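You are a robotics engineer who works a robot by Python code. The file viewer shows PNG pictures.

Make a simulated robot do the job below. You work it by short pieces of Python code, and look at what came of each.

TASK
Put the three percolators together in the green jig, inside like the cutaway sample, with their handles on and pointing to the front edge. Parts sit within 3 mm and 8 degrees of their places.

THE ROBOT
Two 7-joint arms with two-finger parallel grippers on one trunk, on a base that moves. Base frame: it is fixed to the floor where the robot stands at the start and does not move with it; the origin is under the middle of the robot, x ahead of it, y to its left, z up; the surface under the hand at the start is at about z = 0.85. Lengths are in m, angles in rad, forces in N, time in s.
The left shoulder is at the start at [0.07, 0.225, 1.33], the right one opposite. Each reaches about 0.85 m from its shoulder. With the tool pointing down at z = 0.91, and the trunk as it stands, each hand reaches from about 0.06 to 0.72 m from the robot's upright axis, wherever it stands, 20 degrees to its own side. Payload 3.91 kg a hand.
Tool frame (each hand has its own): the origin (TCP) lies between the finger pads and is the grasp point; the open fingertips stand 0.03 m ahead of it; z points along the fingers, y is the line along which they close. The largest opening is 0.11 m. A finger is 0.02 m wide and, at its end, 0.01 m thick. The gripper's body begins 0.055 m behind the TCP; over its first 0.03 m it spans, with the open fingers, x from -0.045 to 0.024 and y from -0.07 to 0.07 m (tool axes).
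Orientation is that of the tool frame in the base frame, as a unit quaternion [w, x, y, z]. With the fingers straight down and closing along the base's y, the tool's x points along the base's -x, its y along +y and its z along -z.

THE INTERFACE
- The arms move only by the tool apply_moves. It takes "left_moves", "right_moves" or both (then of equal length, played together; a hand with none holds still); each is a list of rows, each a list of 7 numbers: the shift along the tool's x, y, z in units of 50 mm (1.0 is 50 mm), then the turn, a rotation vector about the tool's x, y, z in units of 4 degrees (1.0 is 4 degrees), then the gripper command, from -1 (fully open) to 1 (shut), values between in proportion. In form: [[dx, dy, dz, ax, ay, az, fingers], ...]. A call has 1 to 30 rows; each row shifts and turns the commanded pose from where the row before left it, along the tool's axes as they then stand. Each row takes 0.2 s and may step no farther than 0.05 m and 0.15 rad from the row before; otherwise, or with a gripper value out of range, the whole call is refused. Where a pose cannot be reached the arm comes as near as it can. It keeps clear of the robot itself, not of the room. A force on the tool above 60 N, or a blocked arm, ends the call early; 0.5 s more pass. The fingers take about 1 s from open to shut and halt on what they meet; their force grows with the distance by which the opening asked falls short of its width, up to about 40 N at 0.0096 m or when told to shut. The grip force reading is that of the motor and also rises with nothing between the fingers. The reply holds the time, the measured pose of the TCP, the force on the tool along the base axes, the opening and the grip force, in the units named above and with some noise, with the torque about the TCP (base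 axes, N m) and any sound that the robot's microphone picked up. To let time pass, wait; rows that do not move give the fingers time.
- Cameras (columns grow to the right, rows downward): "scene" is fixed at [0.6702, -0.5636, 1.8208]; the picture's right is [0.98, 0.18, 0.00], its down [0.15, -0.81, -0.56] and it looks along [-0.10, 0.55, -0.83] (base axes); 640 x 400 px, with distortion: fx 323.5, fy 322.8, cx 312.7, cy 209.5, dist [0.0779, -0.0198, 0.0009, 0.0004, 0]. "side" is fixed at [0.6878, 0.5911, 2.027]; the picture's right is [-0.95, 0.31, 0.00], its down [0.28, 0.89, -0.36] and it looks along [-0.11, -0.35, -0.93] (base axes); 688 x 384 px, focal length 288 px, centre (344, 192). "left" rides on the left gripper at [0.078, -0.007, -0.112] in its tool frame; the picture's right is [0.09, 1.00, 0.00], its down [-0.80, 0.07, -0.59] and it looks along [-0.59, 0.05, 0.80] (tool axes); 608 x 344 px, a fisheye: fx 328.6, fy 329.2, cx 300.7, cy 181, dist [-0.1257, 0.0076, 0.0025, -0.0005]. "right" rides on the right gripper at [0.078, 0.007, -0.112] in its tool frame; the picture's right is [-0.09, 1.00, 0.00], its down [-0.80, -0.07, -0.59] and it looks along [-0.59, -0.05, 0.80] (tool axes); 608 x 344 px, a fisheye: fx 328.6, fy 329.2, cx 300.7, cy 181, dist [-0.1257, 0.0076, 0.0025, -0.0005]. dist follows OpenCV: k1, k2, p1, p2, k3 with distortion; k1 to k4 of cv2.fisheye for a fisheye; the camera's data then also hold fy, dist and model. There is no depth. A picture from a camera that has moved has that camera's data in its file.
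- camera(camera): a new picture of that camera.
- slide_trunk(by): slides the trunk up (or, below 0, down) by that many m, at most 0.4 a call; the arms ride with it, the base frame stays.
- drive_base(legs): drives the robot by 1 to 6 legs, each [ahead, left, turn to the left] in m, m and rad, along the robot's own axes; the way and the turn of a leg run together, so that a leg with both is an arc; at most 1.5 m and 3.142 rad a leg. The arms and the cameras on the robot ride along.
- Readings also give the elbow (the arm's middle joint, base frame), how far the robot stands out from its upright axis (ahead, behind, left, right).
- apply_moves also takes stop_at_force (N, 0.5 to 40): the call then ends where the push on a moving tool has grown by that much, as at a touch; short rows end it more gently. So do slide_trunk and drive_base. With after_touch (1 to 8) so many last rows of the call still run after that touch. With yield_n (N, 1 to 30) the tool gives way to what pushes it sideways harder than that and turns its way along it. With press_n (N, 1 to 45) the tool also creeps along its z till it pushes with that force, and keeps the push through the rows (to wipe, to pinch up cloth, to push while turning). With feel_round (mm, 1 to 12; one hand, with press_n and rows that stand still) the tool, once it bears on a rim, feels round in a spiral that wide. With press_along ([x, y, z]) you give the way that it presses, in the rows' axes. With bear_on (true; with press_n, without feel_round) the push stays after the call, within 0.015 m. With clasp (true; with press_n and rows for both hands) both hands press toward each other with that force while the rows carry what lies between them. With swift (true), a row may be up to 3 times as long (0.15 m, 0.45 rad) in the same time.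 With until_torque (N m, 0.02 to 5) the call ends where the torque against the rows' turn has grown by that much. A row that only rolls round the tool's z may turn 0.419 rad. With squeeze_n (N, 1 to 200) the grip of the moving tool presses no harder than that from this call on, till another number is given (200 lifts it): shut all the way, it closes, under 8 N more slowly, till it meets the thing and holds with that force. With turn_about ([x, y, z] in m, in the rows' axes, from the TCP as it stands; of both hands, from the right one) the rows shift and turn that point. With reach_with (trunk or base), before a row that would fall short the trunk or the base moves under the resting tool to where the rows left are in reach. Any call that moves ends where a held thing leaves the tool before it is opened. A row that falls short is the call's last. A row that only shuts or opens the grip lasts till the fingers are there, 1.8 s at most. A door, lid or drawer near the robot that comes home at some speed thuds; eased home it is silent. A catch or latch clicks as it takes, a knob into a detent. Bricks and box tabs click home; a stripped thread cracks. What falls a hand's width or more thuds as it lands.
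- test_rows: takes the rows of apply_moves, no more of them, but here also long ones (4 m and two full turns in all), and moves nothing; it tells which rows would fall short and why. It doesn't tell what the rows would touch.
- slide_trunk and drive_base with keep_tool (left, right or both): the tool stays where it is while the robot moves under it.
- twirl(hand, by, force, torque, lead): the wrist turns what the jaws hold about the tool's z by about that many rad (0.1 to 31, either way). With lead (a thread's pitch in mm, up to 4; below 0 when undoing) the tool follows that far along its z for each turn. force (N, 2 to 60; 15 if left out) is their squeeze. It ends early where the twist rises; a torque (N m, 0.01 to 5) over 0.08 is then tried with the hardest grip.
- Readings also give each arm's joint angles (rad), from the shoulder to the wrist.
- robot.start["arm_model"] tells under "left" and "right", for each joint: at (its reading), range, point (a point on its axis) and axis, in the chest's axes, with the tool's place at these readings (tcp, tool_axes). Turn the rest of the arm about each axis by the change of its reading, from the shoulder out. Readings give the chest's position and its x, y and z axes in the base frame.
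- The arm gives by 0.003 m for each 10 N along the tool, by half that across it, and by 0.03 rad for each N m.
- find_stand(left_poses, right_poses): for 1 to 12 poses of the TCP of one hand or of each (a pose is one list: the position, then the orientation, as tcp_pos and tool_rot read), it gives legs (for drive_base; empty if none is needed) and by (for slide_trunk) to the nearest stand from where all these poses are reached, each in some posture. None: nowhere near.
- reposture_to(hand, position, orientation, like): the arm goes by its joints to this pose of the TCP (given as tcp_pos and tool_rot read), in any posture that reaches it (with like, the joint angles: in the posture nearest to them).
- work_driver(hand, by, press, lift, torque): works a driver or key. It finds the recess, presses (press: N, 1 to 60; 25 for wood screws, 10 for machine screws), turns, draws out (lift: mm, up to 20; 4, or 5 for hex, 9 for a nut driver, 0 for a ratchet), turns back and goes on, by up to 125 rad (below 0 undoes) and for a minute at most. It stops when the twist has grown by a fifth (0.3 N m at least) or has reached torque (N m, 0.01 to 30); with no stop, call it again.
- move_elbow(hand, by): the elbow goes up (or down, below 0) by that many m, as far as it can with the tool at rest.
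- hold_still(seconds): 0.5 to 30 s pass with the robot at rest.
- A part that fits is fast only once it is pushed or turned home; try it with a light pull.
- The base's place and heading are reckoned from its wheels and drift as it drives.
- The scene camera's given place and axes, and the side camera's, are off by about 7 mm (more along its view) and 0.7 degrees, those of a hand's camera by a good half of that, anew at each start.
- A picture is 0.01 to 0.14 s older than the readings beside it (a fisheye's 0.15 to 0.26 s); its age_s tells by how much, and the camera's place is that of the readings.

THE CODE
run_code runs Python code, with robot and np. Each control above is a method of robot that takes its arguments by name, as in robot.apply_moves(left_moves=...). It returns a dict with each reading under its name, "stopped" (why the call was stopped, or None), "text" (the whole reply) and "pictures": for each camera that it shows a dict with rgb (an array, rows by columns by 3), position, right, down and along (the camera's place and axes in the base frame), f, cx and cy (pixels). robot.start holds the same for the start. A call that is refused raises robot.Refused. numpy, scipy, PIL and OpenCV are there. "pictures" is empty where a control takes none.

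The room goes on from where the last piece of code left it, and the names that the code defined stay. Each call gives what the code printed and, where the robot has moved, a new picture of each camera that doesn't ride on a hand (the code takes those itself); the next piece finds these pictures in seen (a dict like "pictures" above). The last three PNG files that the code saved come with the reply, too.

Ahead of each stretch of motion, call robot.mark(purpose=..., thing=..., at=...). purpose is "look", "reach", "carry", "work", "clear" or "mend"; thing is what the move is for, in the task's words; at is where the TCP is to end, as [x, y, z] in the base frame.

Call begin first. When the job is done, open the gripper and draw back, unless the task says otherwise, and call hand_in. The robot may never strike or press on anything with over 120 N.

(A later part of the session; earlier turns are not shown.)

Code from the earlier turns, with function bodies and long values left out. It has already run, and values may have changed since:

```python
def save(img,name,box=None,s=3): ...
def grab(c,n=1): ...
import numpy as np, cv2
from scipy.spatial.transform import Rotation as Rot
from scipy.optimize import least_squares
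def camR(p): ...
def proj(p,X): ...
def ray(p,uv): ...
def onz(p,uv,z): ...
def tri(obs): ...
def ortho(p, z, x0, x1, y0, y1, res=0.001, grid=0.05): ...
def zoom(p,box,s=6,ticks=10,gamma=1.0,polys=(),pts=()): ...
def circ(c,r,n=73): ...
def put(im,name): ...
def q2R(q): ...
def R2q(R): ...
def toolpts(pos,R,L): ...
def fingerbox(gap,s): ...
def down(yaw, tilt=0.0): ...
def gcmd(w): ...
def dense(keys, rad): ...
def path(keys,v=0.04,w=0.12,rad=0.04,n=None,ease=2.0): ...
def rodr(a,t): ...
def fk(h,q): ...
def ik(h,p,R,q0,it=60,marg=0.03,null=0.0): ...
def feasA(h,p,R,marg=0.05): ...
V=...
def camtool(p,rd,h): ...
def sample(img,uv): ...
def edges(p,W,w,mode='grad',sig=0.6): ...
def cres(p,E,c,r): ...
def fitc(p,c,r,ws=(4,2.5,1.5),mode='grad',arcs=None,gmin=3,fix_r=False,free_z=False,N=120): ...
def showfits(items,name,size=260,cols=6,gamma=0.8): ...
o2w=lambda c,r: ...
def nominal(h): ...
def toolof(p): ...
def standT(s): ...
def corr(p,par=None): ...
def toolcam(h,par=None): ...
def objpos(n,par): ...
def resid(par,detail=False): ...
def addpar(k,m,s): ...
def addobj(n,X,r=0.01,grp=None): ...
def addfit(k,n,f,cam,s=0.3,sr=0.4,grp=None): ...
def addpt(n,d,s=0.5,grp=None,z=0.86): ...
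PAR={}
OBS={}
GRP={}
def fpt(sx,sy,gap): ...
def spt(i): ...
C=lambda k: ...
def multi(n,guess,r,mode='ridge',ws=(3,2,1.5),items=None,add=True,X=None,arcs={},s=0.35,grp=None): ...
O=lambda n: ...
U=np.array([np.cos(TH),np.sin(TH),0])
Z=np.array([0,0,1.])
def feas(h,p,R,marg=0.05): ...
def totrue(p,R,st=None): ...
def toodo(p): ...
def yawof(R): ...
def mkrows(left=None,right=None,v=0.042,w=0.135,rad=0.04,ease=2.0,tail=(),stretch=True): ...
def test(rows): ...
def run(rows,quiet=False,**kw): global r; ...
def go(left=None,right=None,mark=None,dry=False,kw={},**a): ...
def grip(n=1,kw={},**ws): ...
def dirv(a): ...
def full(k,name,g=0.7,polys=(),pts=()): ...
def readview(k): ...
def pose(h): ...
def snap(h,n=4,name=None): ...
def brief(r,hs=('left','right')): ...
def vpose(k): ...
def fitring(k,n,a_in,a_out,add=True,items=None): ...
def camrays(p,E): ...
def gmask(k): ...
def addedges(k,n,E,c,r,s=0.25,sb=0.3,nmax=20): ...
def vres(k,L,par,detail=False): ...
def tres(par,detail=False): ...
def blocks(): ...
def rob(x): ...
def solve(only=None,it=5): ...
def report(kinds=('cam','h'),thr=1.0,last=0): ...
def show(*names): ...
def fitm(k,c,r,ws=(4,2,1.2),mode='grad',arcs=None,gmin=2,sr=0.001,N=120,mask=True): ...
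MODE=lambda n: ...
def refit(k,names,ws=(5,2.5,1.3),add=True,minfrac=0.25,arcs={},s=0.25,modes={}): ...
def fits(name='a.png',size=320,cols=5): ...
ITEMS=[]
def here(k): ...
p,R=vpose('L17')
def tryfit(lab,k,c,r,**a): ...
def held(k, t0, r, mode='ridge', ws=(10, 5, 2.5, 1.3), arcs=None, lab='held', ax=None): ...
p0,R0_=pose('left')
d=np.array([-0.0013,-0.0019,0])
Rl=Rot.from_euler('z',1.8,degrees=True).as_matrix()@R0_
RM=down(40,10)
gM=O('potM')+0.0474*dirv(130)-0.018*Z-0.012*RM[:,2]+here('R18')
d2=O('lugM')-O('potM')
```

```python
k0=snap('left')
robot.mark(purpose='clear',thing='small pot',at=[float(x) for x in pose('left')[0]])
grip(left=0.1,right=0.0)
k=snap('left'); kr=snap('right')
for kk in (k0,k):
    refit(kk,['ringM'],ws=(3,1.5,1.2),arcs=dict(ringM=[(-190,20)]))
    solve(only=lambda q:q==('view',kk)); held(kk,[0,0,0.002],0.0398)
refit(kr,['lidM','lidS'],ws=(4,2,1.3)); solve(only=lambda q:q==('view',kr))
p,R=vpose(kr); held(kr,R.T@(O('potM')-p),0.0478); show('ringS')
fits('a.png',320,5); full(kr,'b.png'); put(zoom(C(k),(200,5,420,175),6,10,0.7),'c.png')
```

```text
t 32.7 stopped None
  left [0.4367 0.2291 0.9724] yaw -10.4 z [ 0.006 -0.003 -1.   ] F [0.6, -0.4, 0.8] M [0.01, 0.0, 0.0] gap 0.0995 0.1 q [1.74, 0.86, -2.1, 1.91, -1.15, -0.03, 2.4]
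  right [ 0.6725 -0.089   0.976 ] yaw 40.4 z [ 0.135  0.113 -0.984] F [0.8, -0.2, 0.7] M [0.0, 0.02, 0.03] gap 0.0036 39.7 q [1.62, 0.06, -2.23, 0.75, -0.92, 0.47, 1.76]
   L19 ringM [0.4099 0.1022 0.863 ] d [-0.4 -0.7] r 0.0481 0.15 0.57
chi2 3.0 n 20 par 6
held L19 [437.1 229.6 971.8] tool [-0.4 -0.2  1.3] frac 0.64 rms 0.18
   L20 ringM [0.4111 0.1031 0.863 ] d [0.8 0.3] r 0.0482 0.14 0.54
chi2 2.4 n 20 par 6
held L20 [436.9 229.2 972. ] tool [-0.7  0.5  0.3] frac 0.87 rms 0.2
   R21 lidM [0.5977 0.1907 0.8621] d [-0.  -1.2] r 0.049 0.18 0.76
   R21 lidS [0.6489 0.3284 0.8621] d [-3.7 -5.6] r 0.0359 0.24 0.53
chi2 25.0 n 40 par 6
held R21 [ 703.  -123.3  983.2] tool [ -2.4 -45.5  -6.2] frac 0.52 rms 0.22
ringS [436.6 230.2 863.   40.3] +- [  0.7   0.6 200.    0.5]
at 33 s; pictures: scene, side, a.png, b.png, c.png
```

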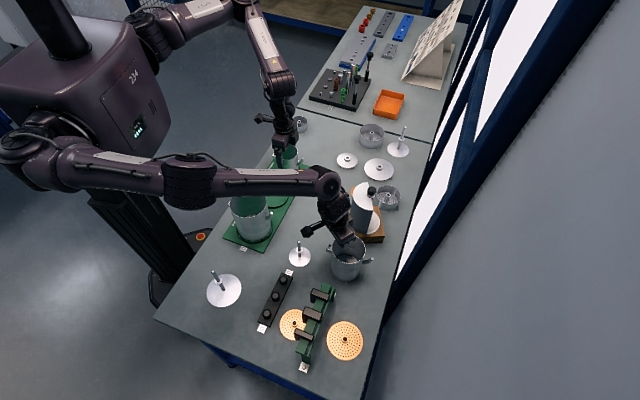

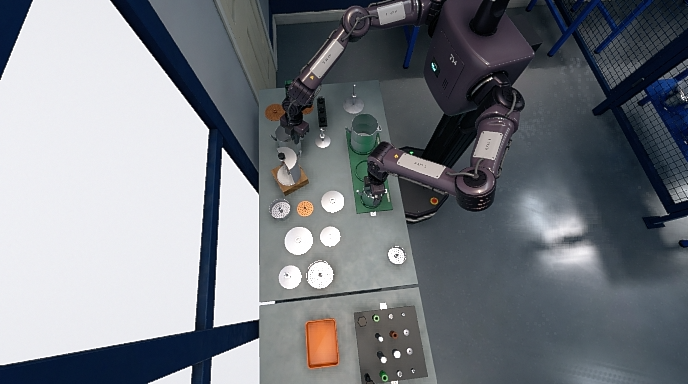

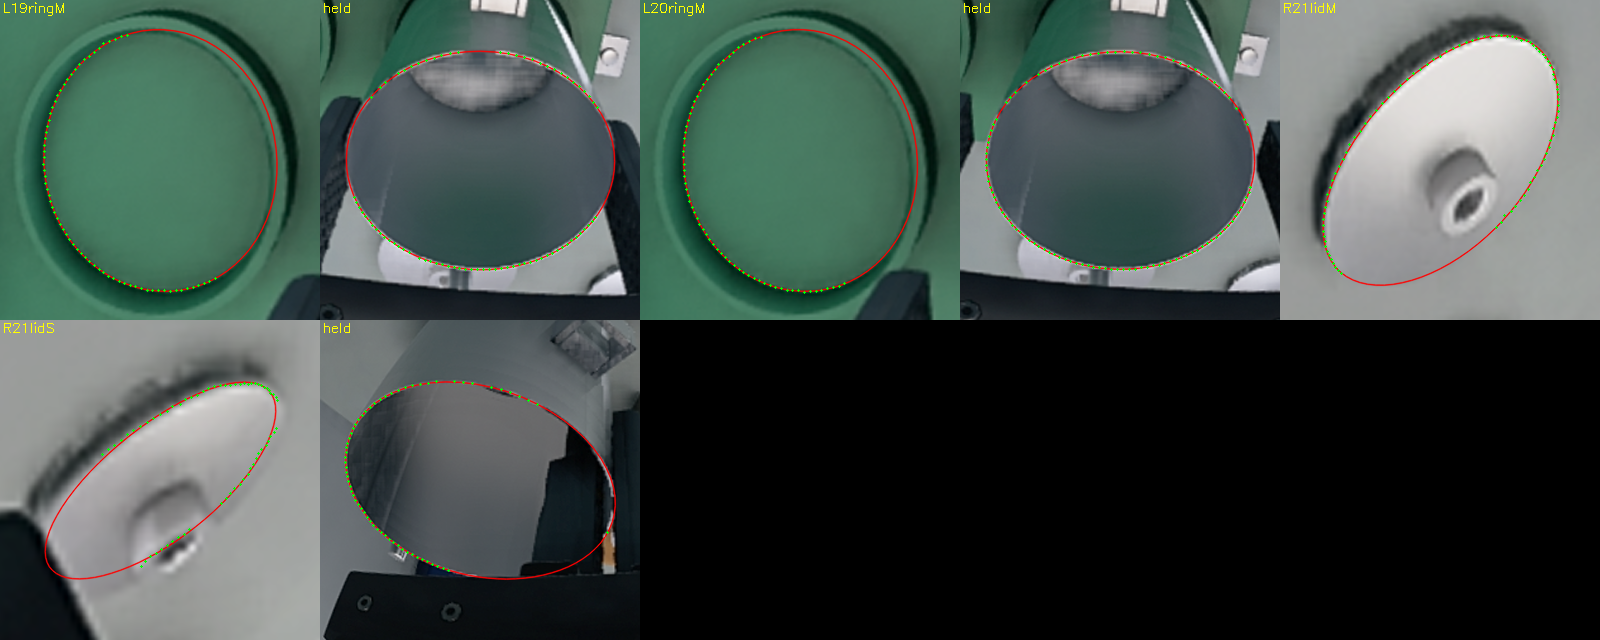

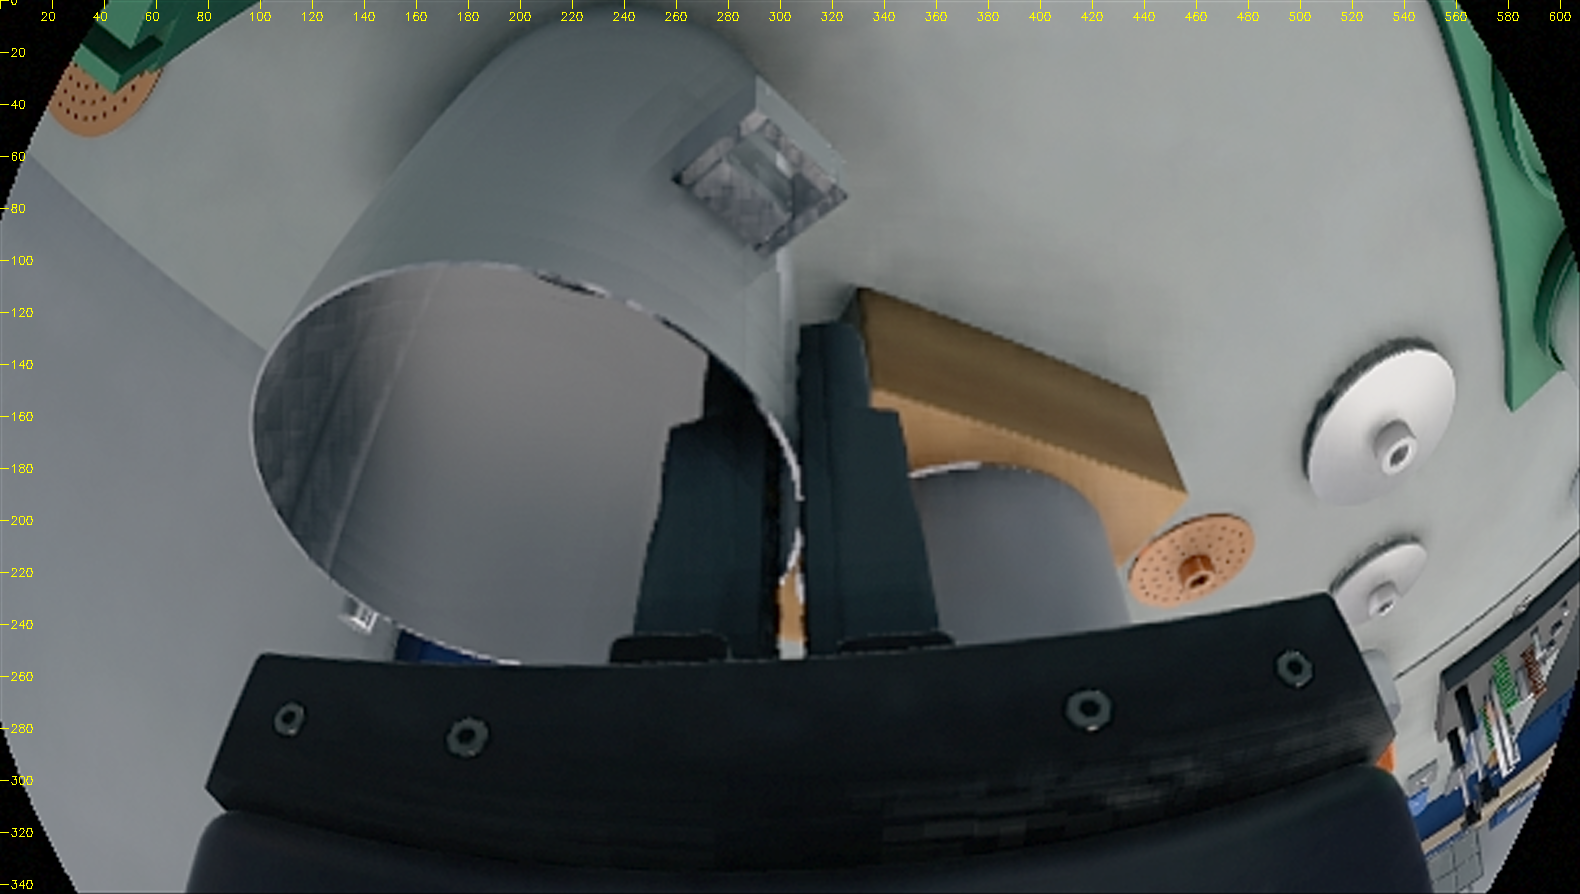

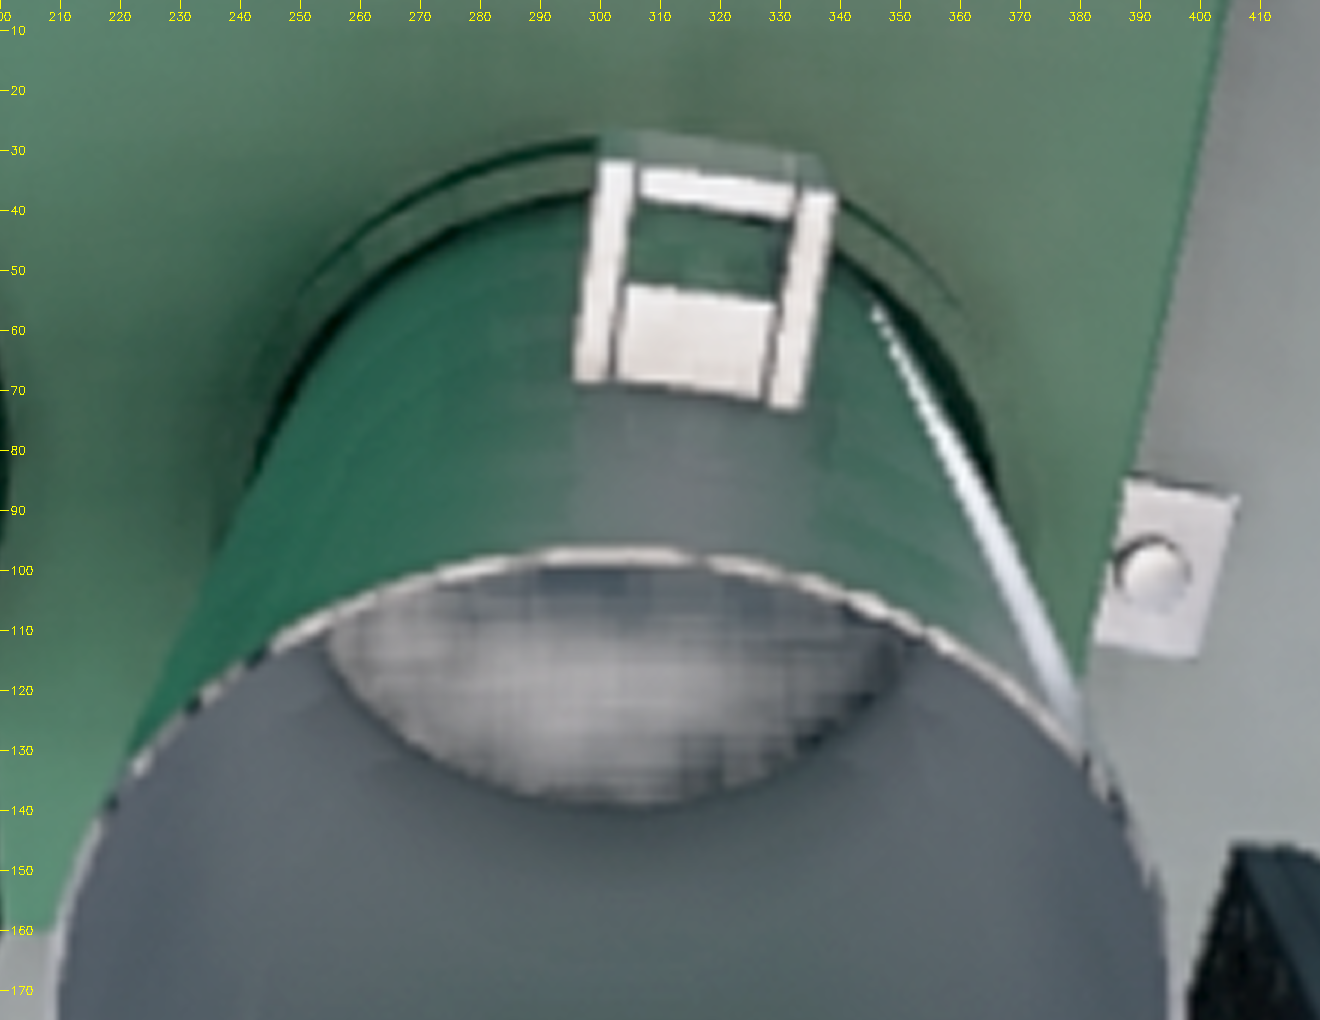

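```python
OBS.pop(('R21','lidS')); refit('R21',['sprS'],ws=(3,1.5)); addpt('jigBL',dict(R21=(582,157.5)),1.0)
addobj('potSj',[0.4369,0.2292,0.972],0.0398); refit('L20',['potSj']); 
addpar(('h','lugS'),[0.0751+0.009],[0.001]); addpt('lugSj',dict(L20=(317.7,46.7)),0.4,z=0.9385); GRP['lugSj']='lugS'
solve(); report(last=3); show('potSj','lugSj'); ITEMS.clear()
d=O('lugSj')-O('potSj'); print('lugS',np.degrees(np.arctan2(d[1],d[0])),np.hypot(*d[:2]))
p,R=vpose('R21'); f=held('R21',R.T@(O('potM')-p),0.0478); offM=R.T@(f['c']-p); RgM=R
c=C('R21'); cs=np.array([onz(c,uv,f['c'][2]-0.0345) for uv in [(258,68.5),(291,43),(326.5,75.5),(293.5,99.5)]]); d=cs.mean(0)-f['c']; aM=np.degrees(np.arctan2(d[1],d[0])); print('lugM',aM,cs)
dz=Rot.from_euler('z',168.4-aM,degrees=True).as_matrix()
p0,R0_=pose('right'); Rn=dz@R0_; tM=O('ringM')-dz@R@offM; tM[2]=p0[2]+0.009
pl,Rl=pose('left'); bS=np.r_[O('tubeS')[:2],0.975]
go(right=[(p0+0.055*Z,R0_),(tM+0.05*Z,Rn),(tM+0.026*Z,Rn)],left=[(pl+0.08*Z,Rl,0.1),(bS+0.06*Z,down(-20),0.04),(bS,down(-20),0.034)],mark=('carry','medium pot','right'),rad=0.035)
k=snap('left'); kr=snap('right'); print(k,kr); p,R=pose('right')
full(kr,'a.png',polys=[circ(p+R@offM,0.0478),circ(p+R@offM-0.1285*Z,0.048)]+[circ(O(n),PAR['obj',n][3]) for n in ['ringM','lidM','potSj']])
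full(k,'b.png',polys=[circ(O(n),PAR['obj',n][3]) for n in ['lidS','lidM','lidL']],pts=[O('tubeS')])
```

```text
R21 sprS [0.7197 0.1848 0.8557] d [0.5 0.3] r 0.0348 0.26 0.7
   L20 potSj [0.4369 0.2292 0.972 ] d [ 0. -0.] r 0.0398 0.2 0.87
chi2 267.1 n 1226 par 266
('cam', 'left') [ 0.2 -6.1  1.4  7.3 -0.5 13. ] +- [0.2 1.  1.3 1.2 1.1 0.9]
('cam', 'right') [-0.8 -2.3  7.   3.1  3.3  1.6] +- [0.3 1.  1.3 1.4 1.4 1. ]
('cam', 'scene') [ 5.   6.8 -2.5 -2.4 -5.1  2.7] +- [3.1 3.1 2.4 2.7 2.7 2. ]
('cam', 'side') [ 7.   5.5 -3.5  1.6 -5.8 -3.5] +- [4.2 4.2 3.1 3.3 3.5 1.8]
('h', 'table') [854.6] +- [1.7]
('h', 'spr') [1.] +- [0.5]
('h', 'stem') [1.1] +- [0.8]
('h', 'lid') [7.5] +- [0.5]
('h', 'jig') [8.3] +- [0.7]
('h', 'lugS') [84.1] +- [1.]
('view', 'R21') [ 0.   0.4  0.3 -0.4  0.3 -0.1]
('view', 'L20') [-0.5 -0.3 -0.1  0.2 -0.5  0.3]
('view', 'L19') [ 0.3  0.4 -0.1 -0.4  0.3 -0.2]
  res ('R0', 'lugM', array([1.2 , 0.21]))
  res ('R21', 'jigBL', array([-0.56,  1.41]))
  res ('left', 'tool', array([ 1.33, -0.08]))
  res ('left', 'tool', array([-1.16, -0.19]))
potSj [ 380.8  234.2 1043.6   13.1] +- [46.   4.2 58.8 21.9]
lugSj [386.6 239.9 938.7  10. ] +- [  0.6   0.6 200.   50. ]
lugS 44.70177364944394 0.008123004710872923
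held R21 [ 703.  -122.4  982.9] tool [ -2.4 -45.5  -6.2] frac 0.52 rms 0.23
lugM 167.6430431659275 [[ 0.65465316 -0.12286851  0.94837336]
 [ 0.63772563 -0.1184248   0.94837336]
 [ 0.6417005  -0.0981737   0.94837336]
 [ 0.65927775 -0.10227817  0.94837336]]
rows 13 every row is in reach
t 36.4 stopped None
  left [0.4235 0.4932 0.9751] yaw -20.0 z [-0.003 -0.004 -1.   ] F [0.9, 0.6, 0.1] M [0.0, 0.02, -0.01] gap 0.0345 0.1 q [1.78, 1.35, -2.14, 1.55, -1.22, 0.05, 1.42]
  right [0.3797 0.1372 1.0126] yaw 41.1 z [ 0.13   0.119 -0.984] F [-0.8, 0.8, -2.9] M [0.11, 0.09, -0.02] gap 0.0035 39.5 q [1.68, -0.12, -1.86, 1.62, -1.16, -0.07, 2.6]
L22 R23
at 36 s; pictures: scene, side, a.png, b.png
```

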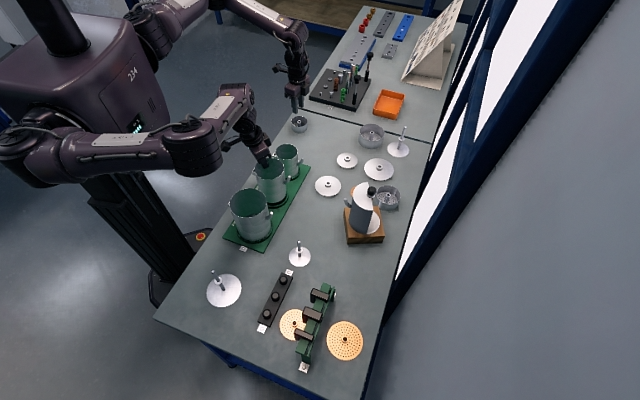

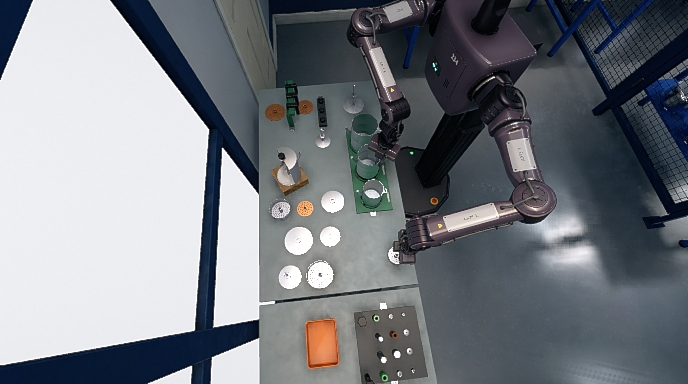

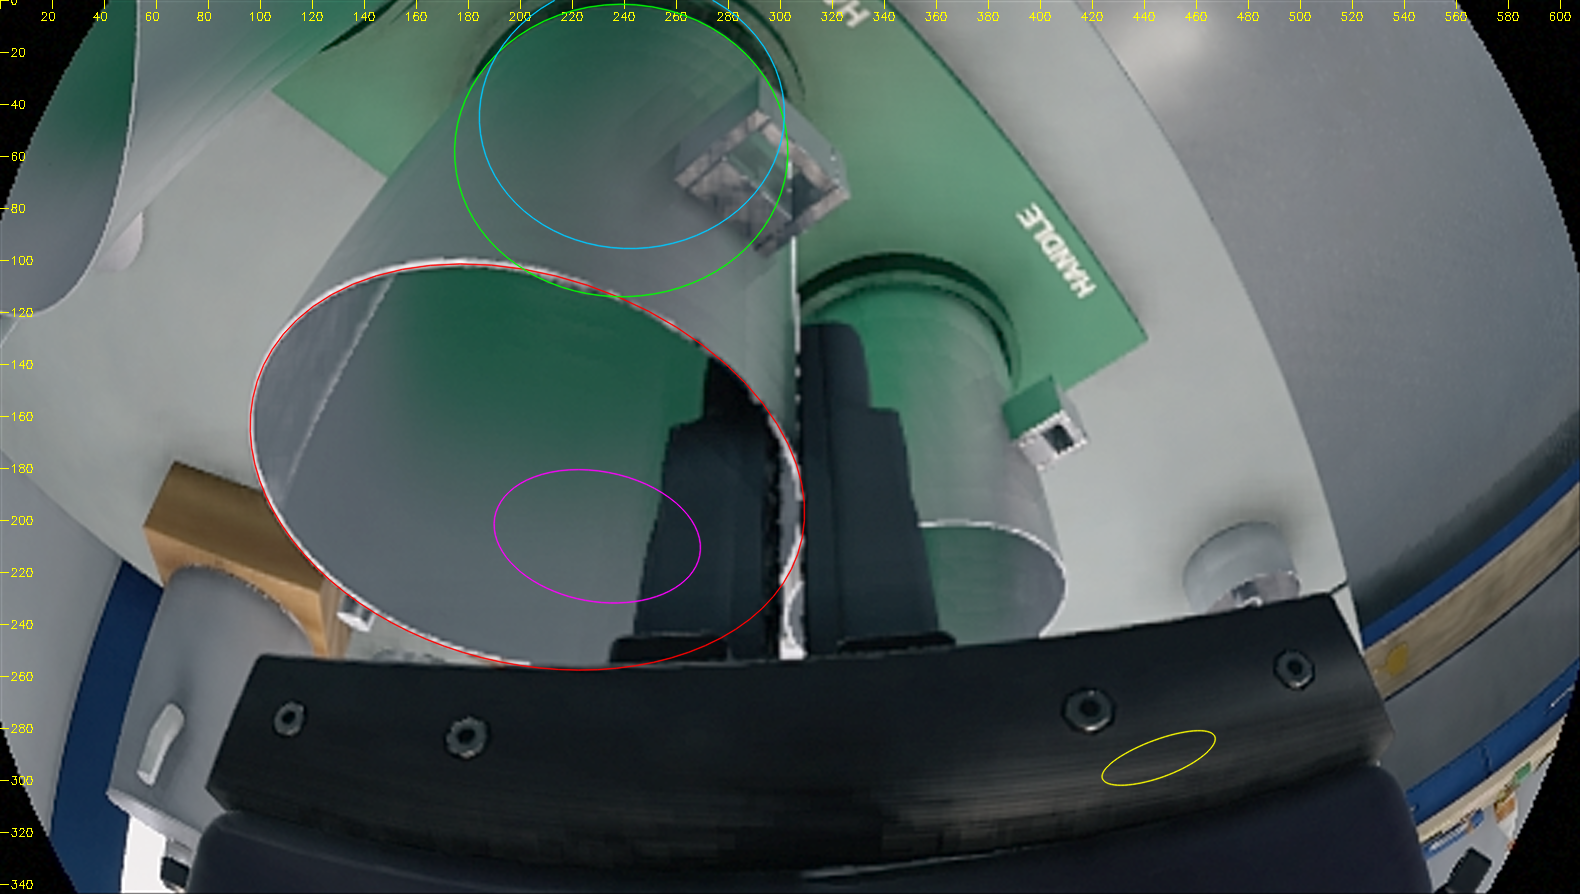

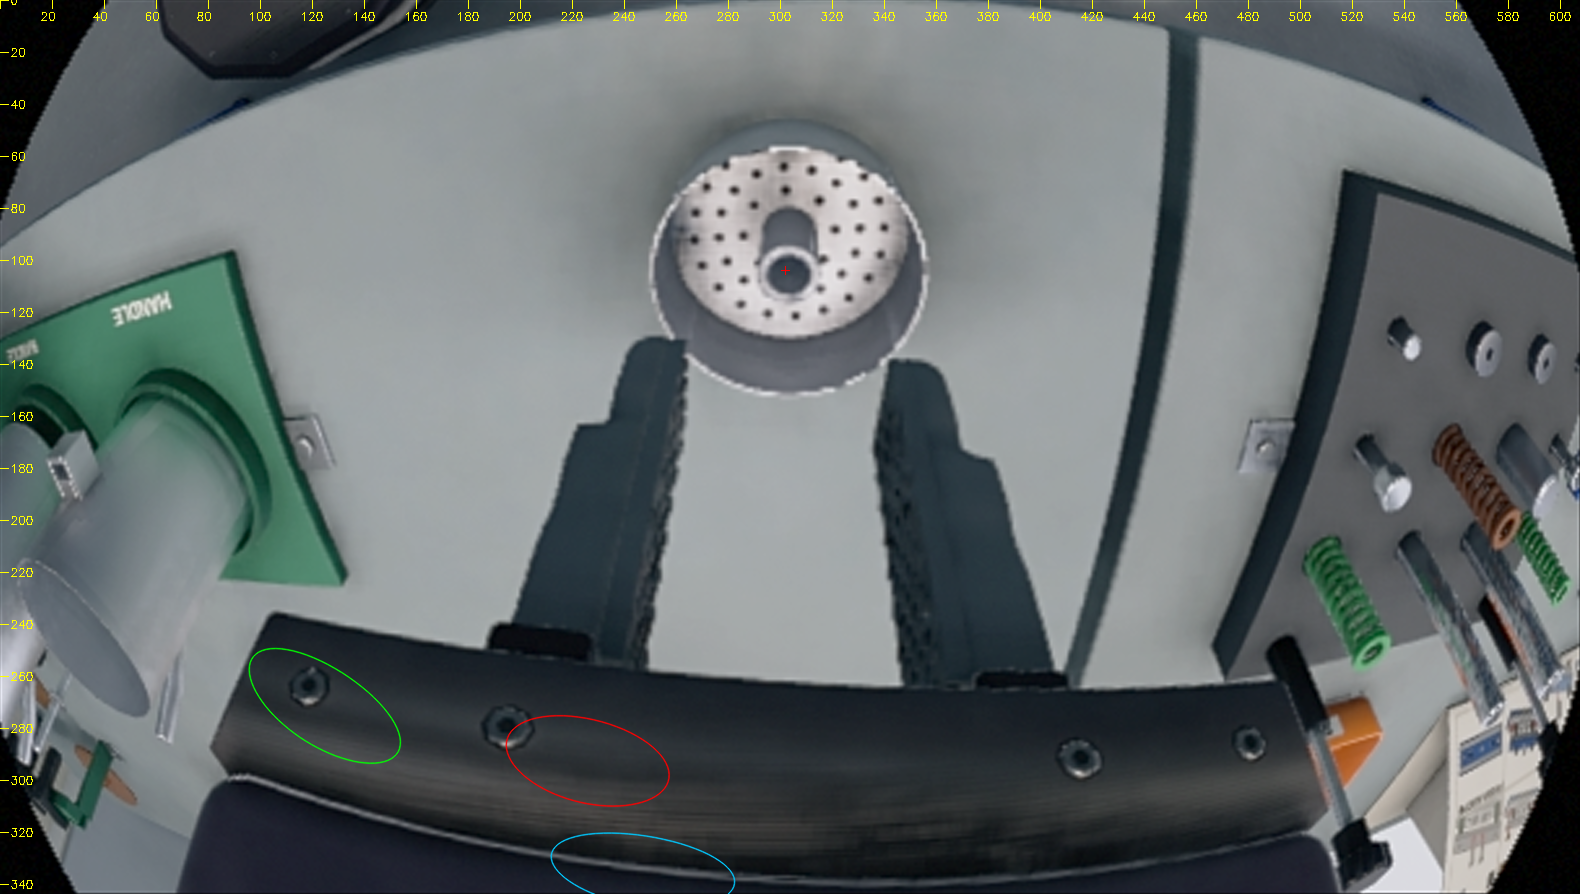

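```python
def known(n,X,r,sxy=0.003,sz=0.0015,sr=0.0003):
    addpar(('obj',n),list(X)+[r],[sxy,sxy,sz,sr])
known('potSj',[0.4369,0.2292,0.972],0.0398); known('potLj',[0.3796,-0.0413,1.0115],0.0558)
ITEMS.clear()
refit('R23',['potSj','potLj'],ws=(4,2,1.3),minfrac=0.12); addpt('jigFL',dict(R23=(441.7,130)),0.6); addpt('lugSj',dict(R23=(407,167.5)),0.7)
addpt('jigFL',dict(L22=(90,96.7)),0.7); addpt('jigBL',dict(L22=(131.5,224.5)),0.7); addpt('tubeS',dict(L22=(303.5,105.3)),0.4); addpt('lugSj',dict(L22=(23.7,181.5)),0.8)
solve(); report(kinds=(),last=2); show('potSj','potLj','lugSj','tubeS','ringM')
d=O('lugSj')-O('potSj'); print('lugS',np.degrees(np.arctan2(d[1],d[0])),np.hypot(*d[:2]))
p,R=vpose('R23'); f=held('R23',offM,0.0478,ws=(4,2,1.3))
ax=R@RgM.T@Z; foot=f['c']-0.1285*ax; print('foot',foot,O('ringM')-foot)
tryfit('ringM out','R23',O('ringM'),0.0553,ws=(2.5,1.5),mode='dark',arcs=[(150,290)],sr=0.0003)
fits('a.png',400,4)
put(zoom(C('R23'),(160,0,330,90),9,10,0.7,[circ(foot,0.048),circ(O('ringM'),0.0553),circ(O('ringM')+0.011*Z,0.0513)]),'b.png')
```

```text
R23 potSj [0.4395 0.2323 0.972 ] d [2.6 3.1] r 0.0403 0.23 0.28
   R23 potLj [ 0.3845 -0.0418  1.0115] d [ 4.9 -0.5] r 0.0565 0.12 0.28
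chi2 308.1 n 1278 par 278
('view', 'R23') [-0.8  0.1 -0.9 -0.3 -0.4  0.4]
('view', 'L22') [-0.4 -0.7  0.5  1.1 -0.2 -0.6]
  res ('L0', 'jigBL', array([-1.03, -0.19]))
  res ('R0', 'lugM', array([1.22, 0.21]))
  res ('R21', 'jigBL', array([-0.61,  1.06]))
  res ('L22', 'jigFL', array([-3.4,  1.3]))
  res ('left', 'tool', array([ 1.29, -0.06]))
  res ('left', 'tool', array([-1.23, -0.19]))
potSj [436.3 229.8 972.8  39.6] +- [0.5 0.5 0.9 0.2]
potLj [ 381.7  -39.6 1011.7   55.8] +- [0.6 0.6 0.9 0.3]
lugSj [386.8 240.5 937.7  10. ] +- [  0.5   0.5 200.   50. ]
tubeS [425.5 492.4 886.4  10. ] +- [ 0.6  0.6  1.1 50. ]
ringM [410.5 102.8 861.6  48.3] +- [  0.4   0.3 200.    0.2]
lugS 167.78852766614185 0.0506626043222395
held R23 [ 410.5  103.6 1016.3] tool [ -2.5 -46.2  -4.4] frac 0.54 rms 0.16
foot [0.40997877 0.10414707 0.88777239] [ 0.00053379 -0.00131986 -0.02617917]
ringM out [410.4 101.4 861.6] r 55.34 rms 0.38 frac 0.09 tool [ 26.3 -48.5 147.5]
at 36 s; pictures: a.png, b.png
```

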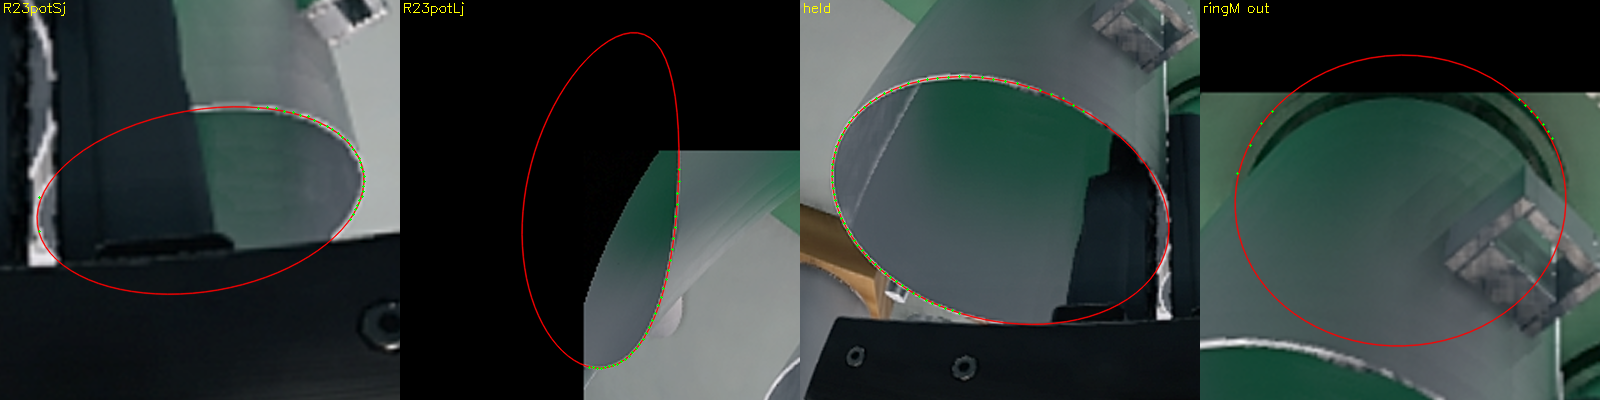

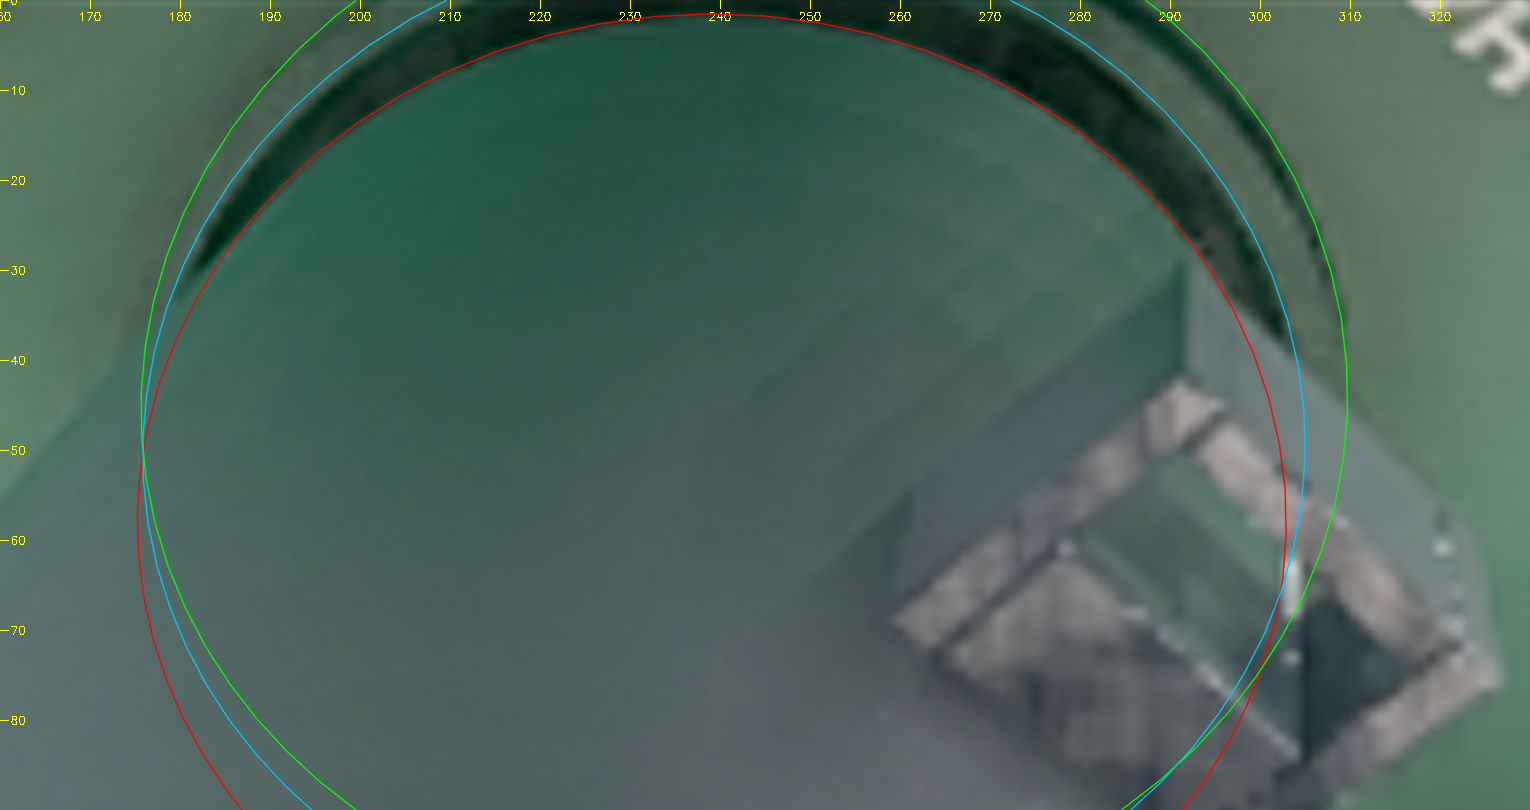

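```python
OBS.pop(('L22','jigFL')); solve()
p0,R0_=pose('right'); d=np.array([0.0005,-0.0017,0])
go(right=[(p0+d-0.010*Z,R0_),(p0+d-0.0262*Z,)],mark=('carry','medium pot'),v=0.008,rad=0.004)
k=snap('right'); refit(k,['potSj','potLj'],ws=(4,2,1.3),minfrac=0.12); solve(only=lambda q:q==('view',k)); f=held(k,[-0.0025,-0.046,-0.005],0.0478,ws=(4,2,1.3)); ITEMS.clear()
put(zoom(C(k),(160,0,330,90),9,10,0.7),'a.png')
```

```text
chi2 285.6 n 1276 par 278
rows 6 every row is in reach
t 37.9 stopped None
  right [0.3795 0.1349 0.9874] yaw 41.2 z [ 0.132  0.118 -0.984] F [-0.3, 1.3, 0.3] M [0.13, 0.12, 0.06] gap 0.0035 39.6 q [1.63, -0.13, -1.91, 1.6, -1.13, -0.1, 2.58]
   potSj none
   R24 potLj [ 0.382  -0.0411  1.0119] d [ 0.5 -1.4] r 0.0558 0.14 0.15
chi2 3.0 n 18 par 6
held R24 [410.9 102.1 992.1] tool [ -2.2 -45.8  -4.9] frac 0.55 rms 0.18
at 38 s; pictures: scene, side, a.png
```

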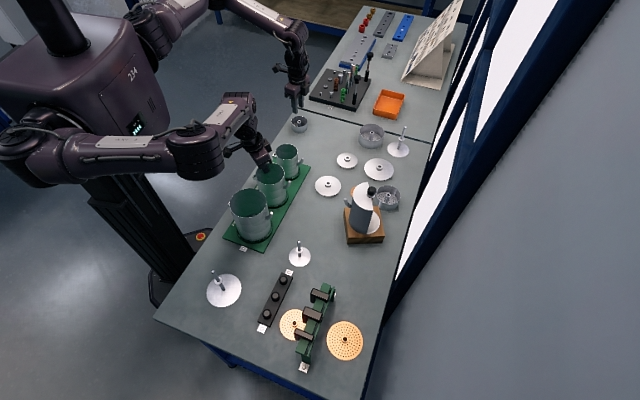

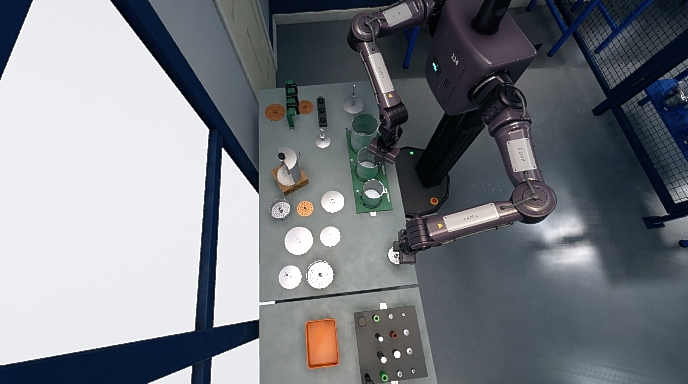

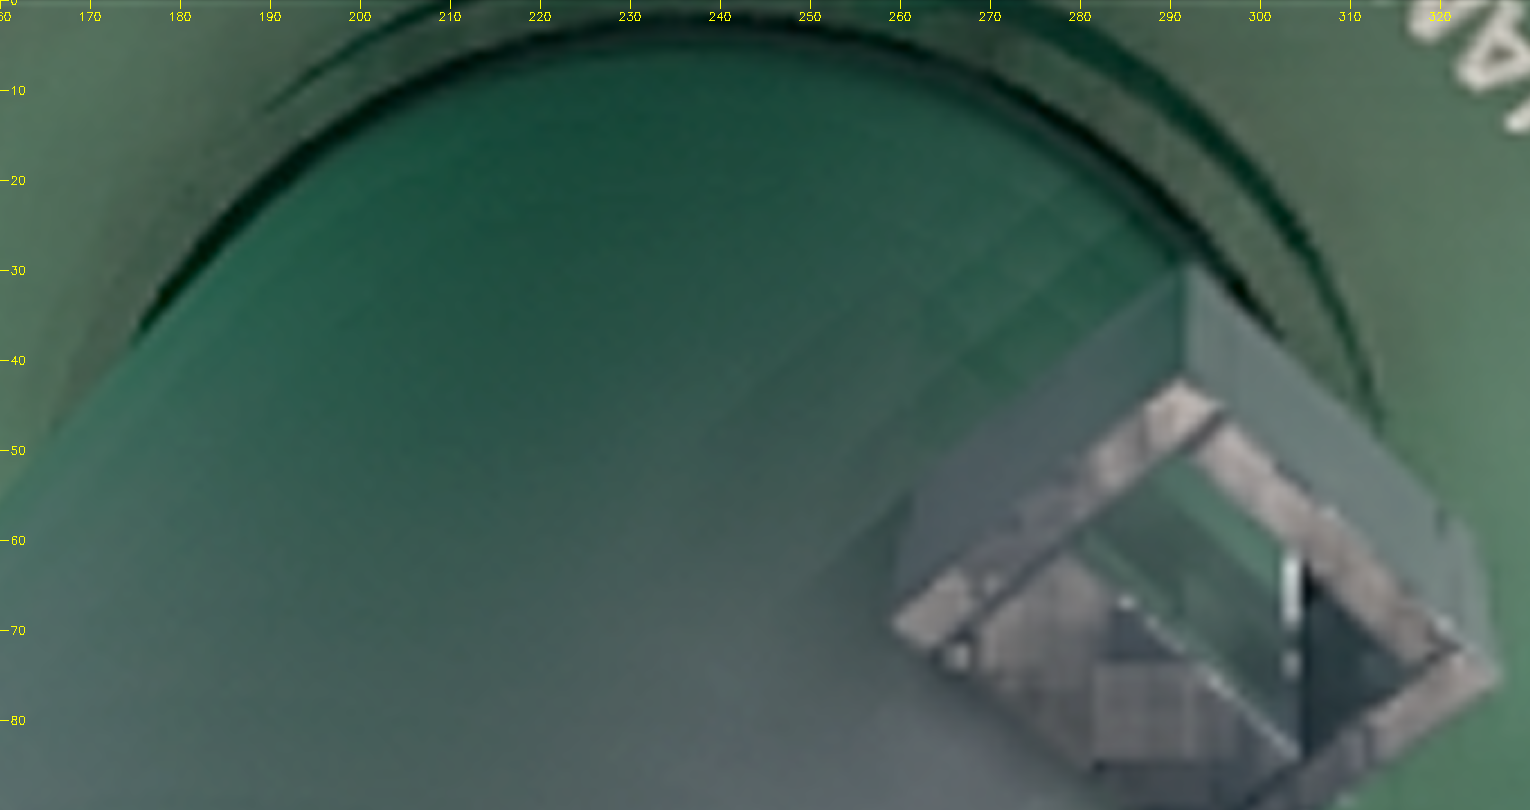

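```python
X,e=tri([(C('S1'),(371.5,190.8)),(C('D1'),(281.1,155.6)),(C('L8'),(578,284))]); print('sample knob',X,e)
def onaxis(c,uv,xy):
    d=ray(c,uv); o=c['position']; t=np.dot(np.array(xy)-o[:2],d[:2])/np.dot(d[:2],d[:2]); return (o+t*d)[2]
for lab,uv in [('foot',(541,203)),('collar',(557,228.5)),('spr hub low',(569.5,254)),('spr hub top',(573,260)),('lid hub low',(576,266)),('lid hub top',(578.5,272)),('knob top',(578,284))]:
    print(lab,round(onaxis(C('L8'),uv,X[:2]),4))
print('block top',tri([(C('L8'),(497,207)),(C('R21'),(456.5,189.5))]))
robot.mark(purpose='clear',thing='medium pot',at=[float(x) for x in pose('right')[0]])
grip(right=0.02)
k=snap('right'); refit(k,['potLj'],ws=(4,2,1.3),minfrac=0.12); solve(only=lambda q:q==('view',k)); f=held(k,[-0.0025,-0.046,-0.005],0.0478,ws=(4,2,1.3)); ITEMS.clear()
known('potMj',f['c'],0.0478); addedges(k,'potMj',f['E'],f['c'],0.0478)
p,R=pose('right'); show('stemS','topS'); g=np.r_[O('stemS')[:2],O('topS')[2]+0.003]; Rs=down(60)
tS=np.r_[O('potSj')[:2],g[2]+0.011]
go(right=[(p+0.075*Z,R,0.02),(np.r_[g[:2],1.06],Rs,0.035),(g,),(g+0.16*Z,),(tS+0.14*Z,),(tS,)],dry=True)
go(right=[(p+0.075*Z,R,0.022),(np.r_[g[:2],1.06],Rs,0.035),(g+0.05*Z,Rs,0.035)],mark=('reach','small stem'),rad=0.035)
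k=snap('right'); print(k); full(k,'a.png',polys=[circ(O(n),PAR['obj',n][3]) for n in ['stemS','lidM','potLj','potMj']],pts=[O('topS')])
```

```text
sample knob [0.74343453 0.03119718 1.07033801] [array([-0.1, -0.6]), array([-0.3, -0.6]), array([-0.4, -1.5])]
foot 0.9165
collar 0.9734
spr hub low 1.0231
spr hub top 1.0355
lid hub low 1.0471
lid hub top 1.0581
knob top 1.0728
block top (array([0.67233943, 0.07363792, 0.90126632]), [array([-0.5,  0.1]), array([-0.6,  0.6])])
t 38.7 stopped None
  right [0.3791 0.1355 0.9842] yaw 41.1 z [ 0.131  0.115 -0.985] F [-0.9, -0.1, -0.2] M [-0.02, 0.05, -0.02] gap 0.0196 0.1 q [1.63, -0.13, -1.91, 1.59, -1.13, -0.1, 2.57]
   R25 potLj [ 0.3777 -0.0376  1.0119] d [-3.8  2. ] r 0.0558 0.17 0.15
chi2 8.9 n 18 par 6
held R25 [410.4 102.9 992.1] tool [ -2.5 -44.3  -5.8] frac 0.74 rms 0.24
stemS [ 552.4 -113.3  855.    36. ] +- [  0.5   0.5 200.    0.5]
topS [ 553.4 -112.   951.1   10. ] +- [ 0.7  0.7  1.3 50. ]
rows 27 right hand would fall short: row 22, 23, 24, 26 (row 22: the arm would meet the robot's body; short by 0.031 m and 0.0 rad; no clear posture reaches the last pose from here; it does with the base 0.071 m ahead and 0.071 to the left; it does with the tool turned by [0.227, -0.14, 0.0] rad about the base axes; with reach_with the robot looks for a place from which the rows are in reach)
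rows 12 every row is in reach
t 42.0 stopped None
  right [ 0.5535 -0.1138  1.0065] yaw 59.9 z [-0.002 -0.008 -1.   ] F [0.1, 0.4, -0.7] M [0.0, 0.0, 0.01] gap 0.0375 0.2 q [1.76, 0.32, -2.11, 1.36, -1.14, 0.26, 1.57]
R26
at 42 s; pictures: scene, side, a.png
```

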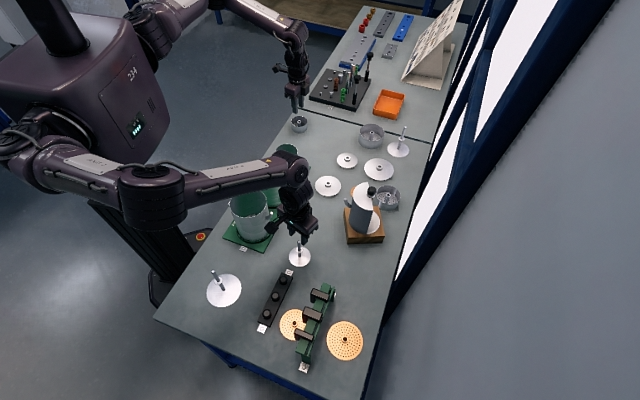

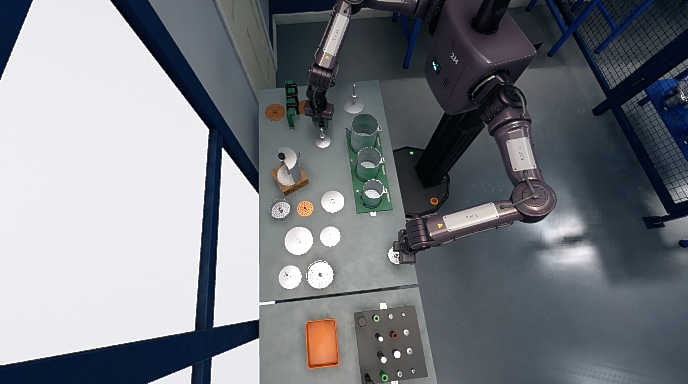

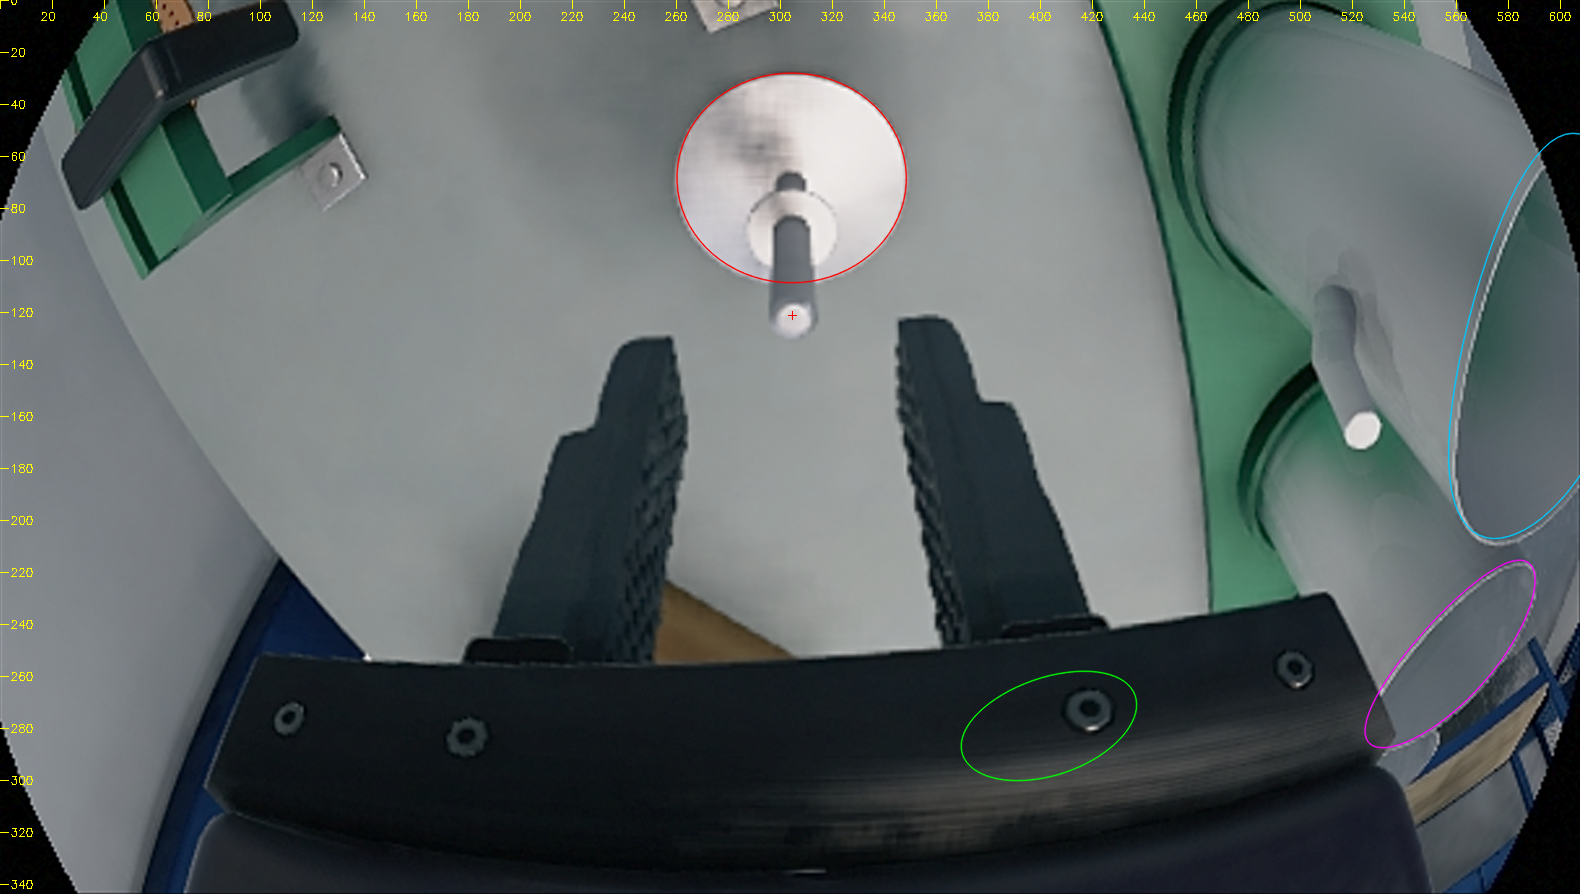

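```python
def probe(h,keys,nper=1):
    p,R=pose(h); ks=[(p,R,0.03)]
    for k in keys: ks.append((k[0],k[1] if len(k)>1 and k[1] is not None else ks[-1][1],0.03))
    rows=[]
    for a,b in zip(ks[:-1],ks[1:]): rows+=path([a,b],n=nper,ease=0.01)
    return robot.test_rows(**{h+'_moves':rows})['text']
for tl in (12,16,20,25):
    Rs=down(60,tl); o=-0.012*Rs[:,2]-0.015*Z; a=O('topS')+o; b=np.r_[O('potSj')[:2],O('topS')[2]+0.011]+o
    print(tl,probe('right',[(a,Rs),(a+0.16*Z,),(b+0.14*Z,),(b,)])[:200])
for n,u_ in [('potLj',0.088),('potMj',0.08),('potSj',0.072)]:
    a=O(n)-u_*U; a[2]=O(n)[2]-0.01
    print(n,np.round(a,3),probe('right',[(np.array([0.55,-0.15,1.08]),down(168)),(np.r_[a[:2],1.07],),(a,)])[:330])
for x in (0.26,0.3,0.34,0.38):
    print(x,[(y,'ok' if 'short' not in probe('right',[(np.array([0.5,-0.1,1.05]),down(168)),(np.array([x,y,1.0]),),(np.array([x,y,0.96]),)]) else 'X') for y in (0.05,0.08,0.11,0.14,0.17,0.2)])
```

```text
12 right hand would fall short: row 4 (row 4: the arm would meet the robot's body; short by 0.057 m and 0.0 rad; the last pose is in reach with the trunk moved by -0.05 m; with reach_with the robot looks
16 every row is in reach
20 every row is in reach
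25 every row is in reach
potLj [ 0.295 -0.022  1.002] every row is in reach
potMj [0.332 0.119 0.982] every row is in reach
potSj [0.366 0.244 0.963] right hand would fall short: row 2, 3 (row 2: the arm would meet the robot's body; short by 0.078 m and 0.0 rad; no clear posture reaches the last pose from here; it does with the base 0.071 m ahead and 0.071 to the left; it does with the tool turned by [0.262, -0.052, 0.0] rad about the base axes; with reach_with the robot look
0.26 [(0.05, 'ok'), (0.08, 'ok'), (0.11, 'ok'), (0.14, 'ok'), (0.17, 'X'), (0.2, 'X')]
0.3 [(0.05, 'ok'), (0.08, 'ok'), (0.11, 'ok'), (0.14, 'ok'), (0.17, 'ok'), (0.2, 'X')]
0.34 [(0.05, 'ok'), (0.08, 'ok'), (0.11, 'ok'), (0.14, 'ok'), (0.17, 'ok'), (0.2, 'X')]
0.38 [(0.05, 'ok'), (0.08, 'ok'), (0.11, 'ok'), (0.14, 'ok'), (0.17, 'ok'), (0.2, 'X')]
at 42 s; pictures: scene, side
```

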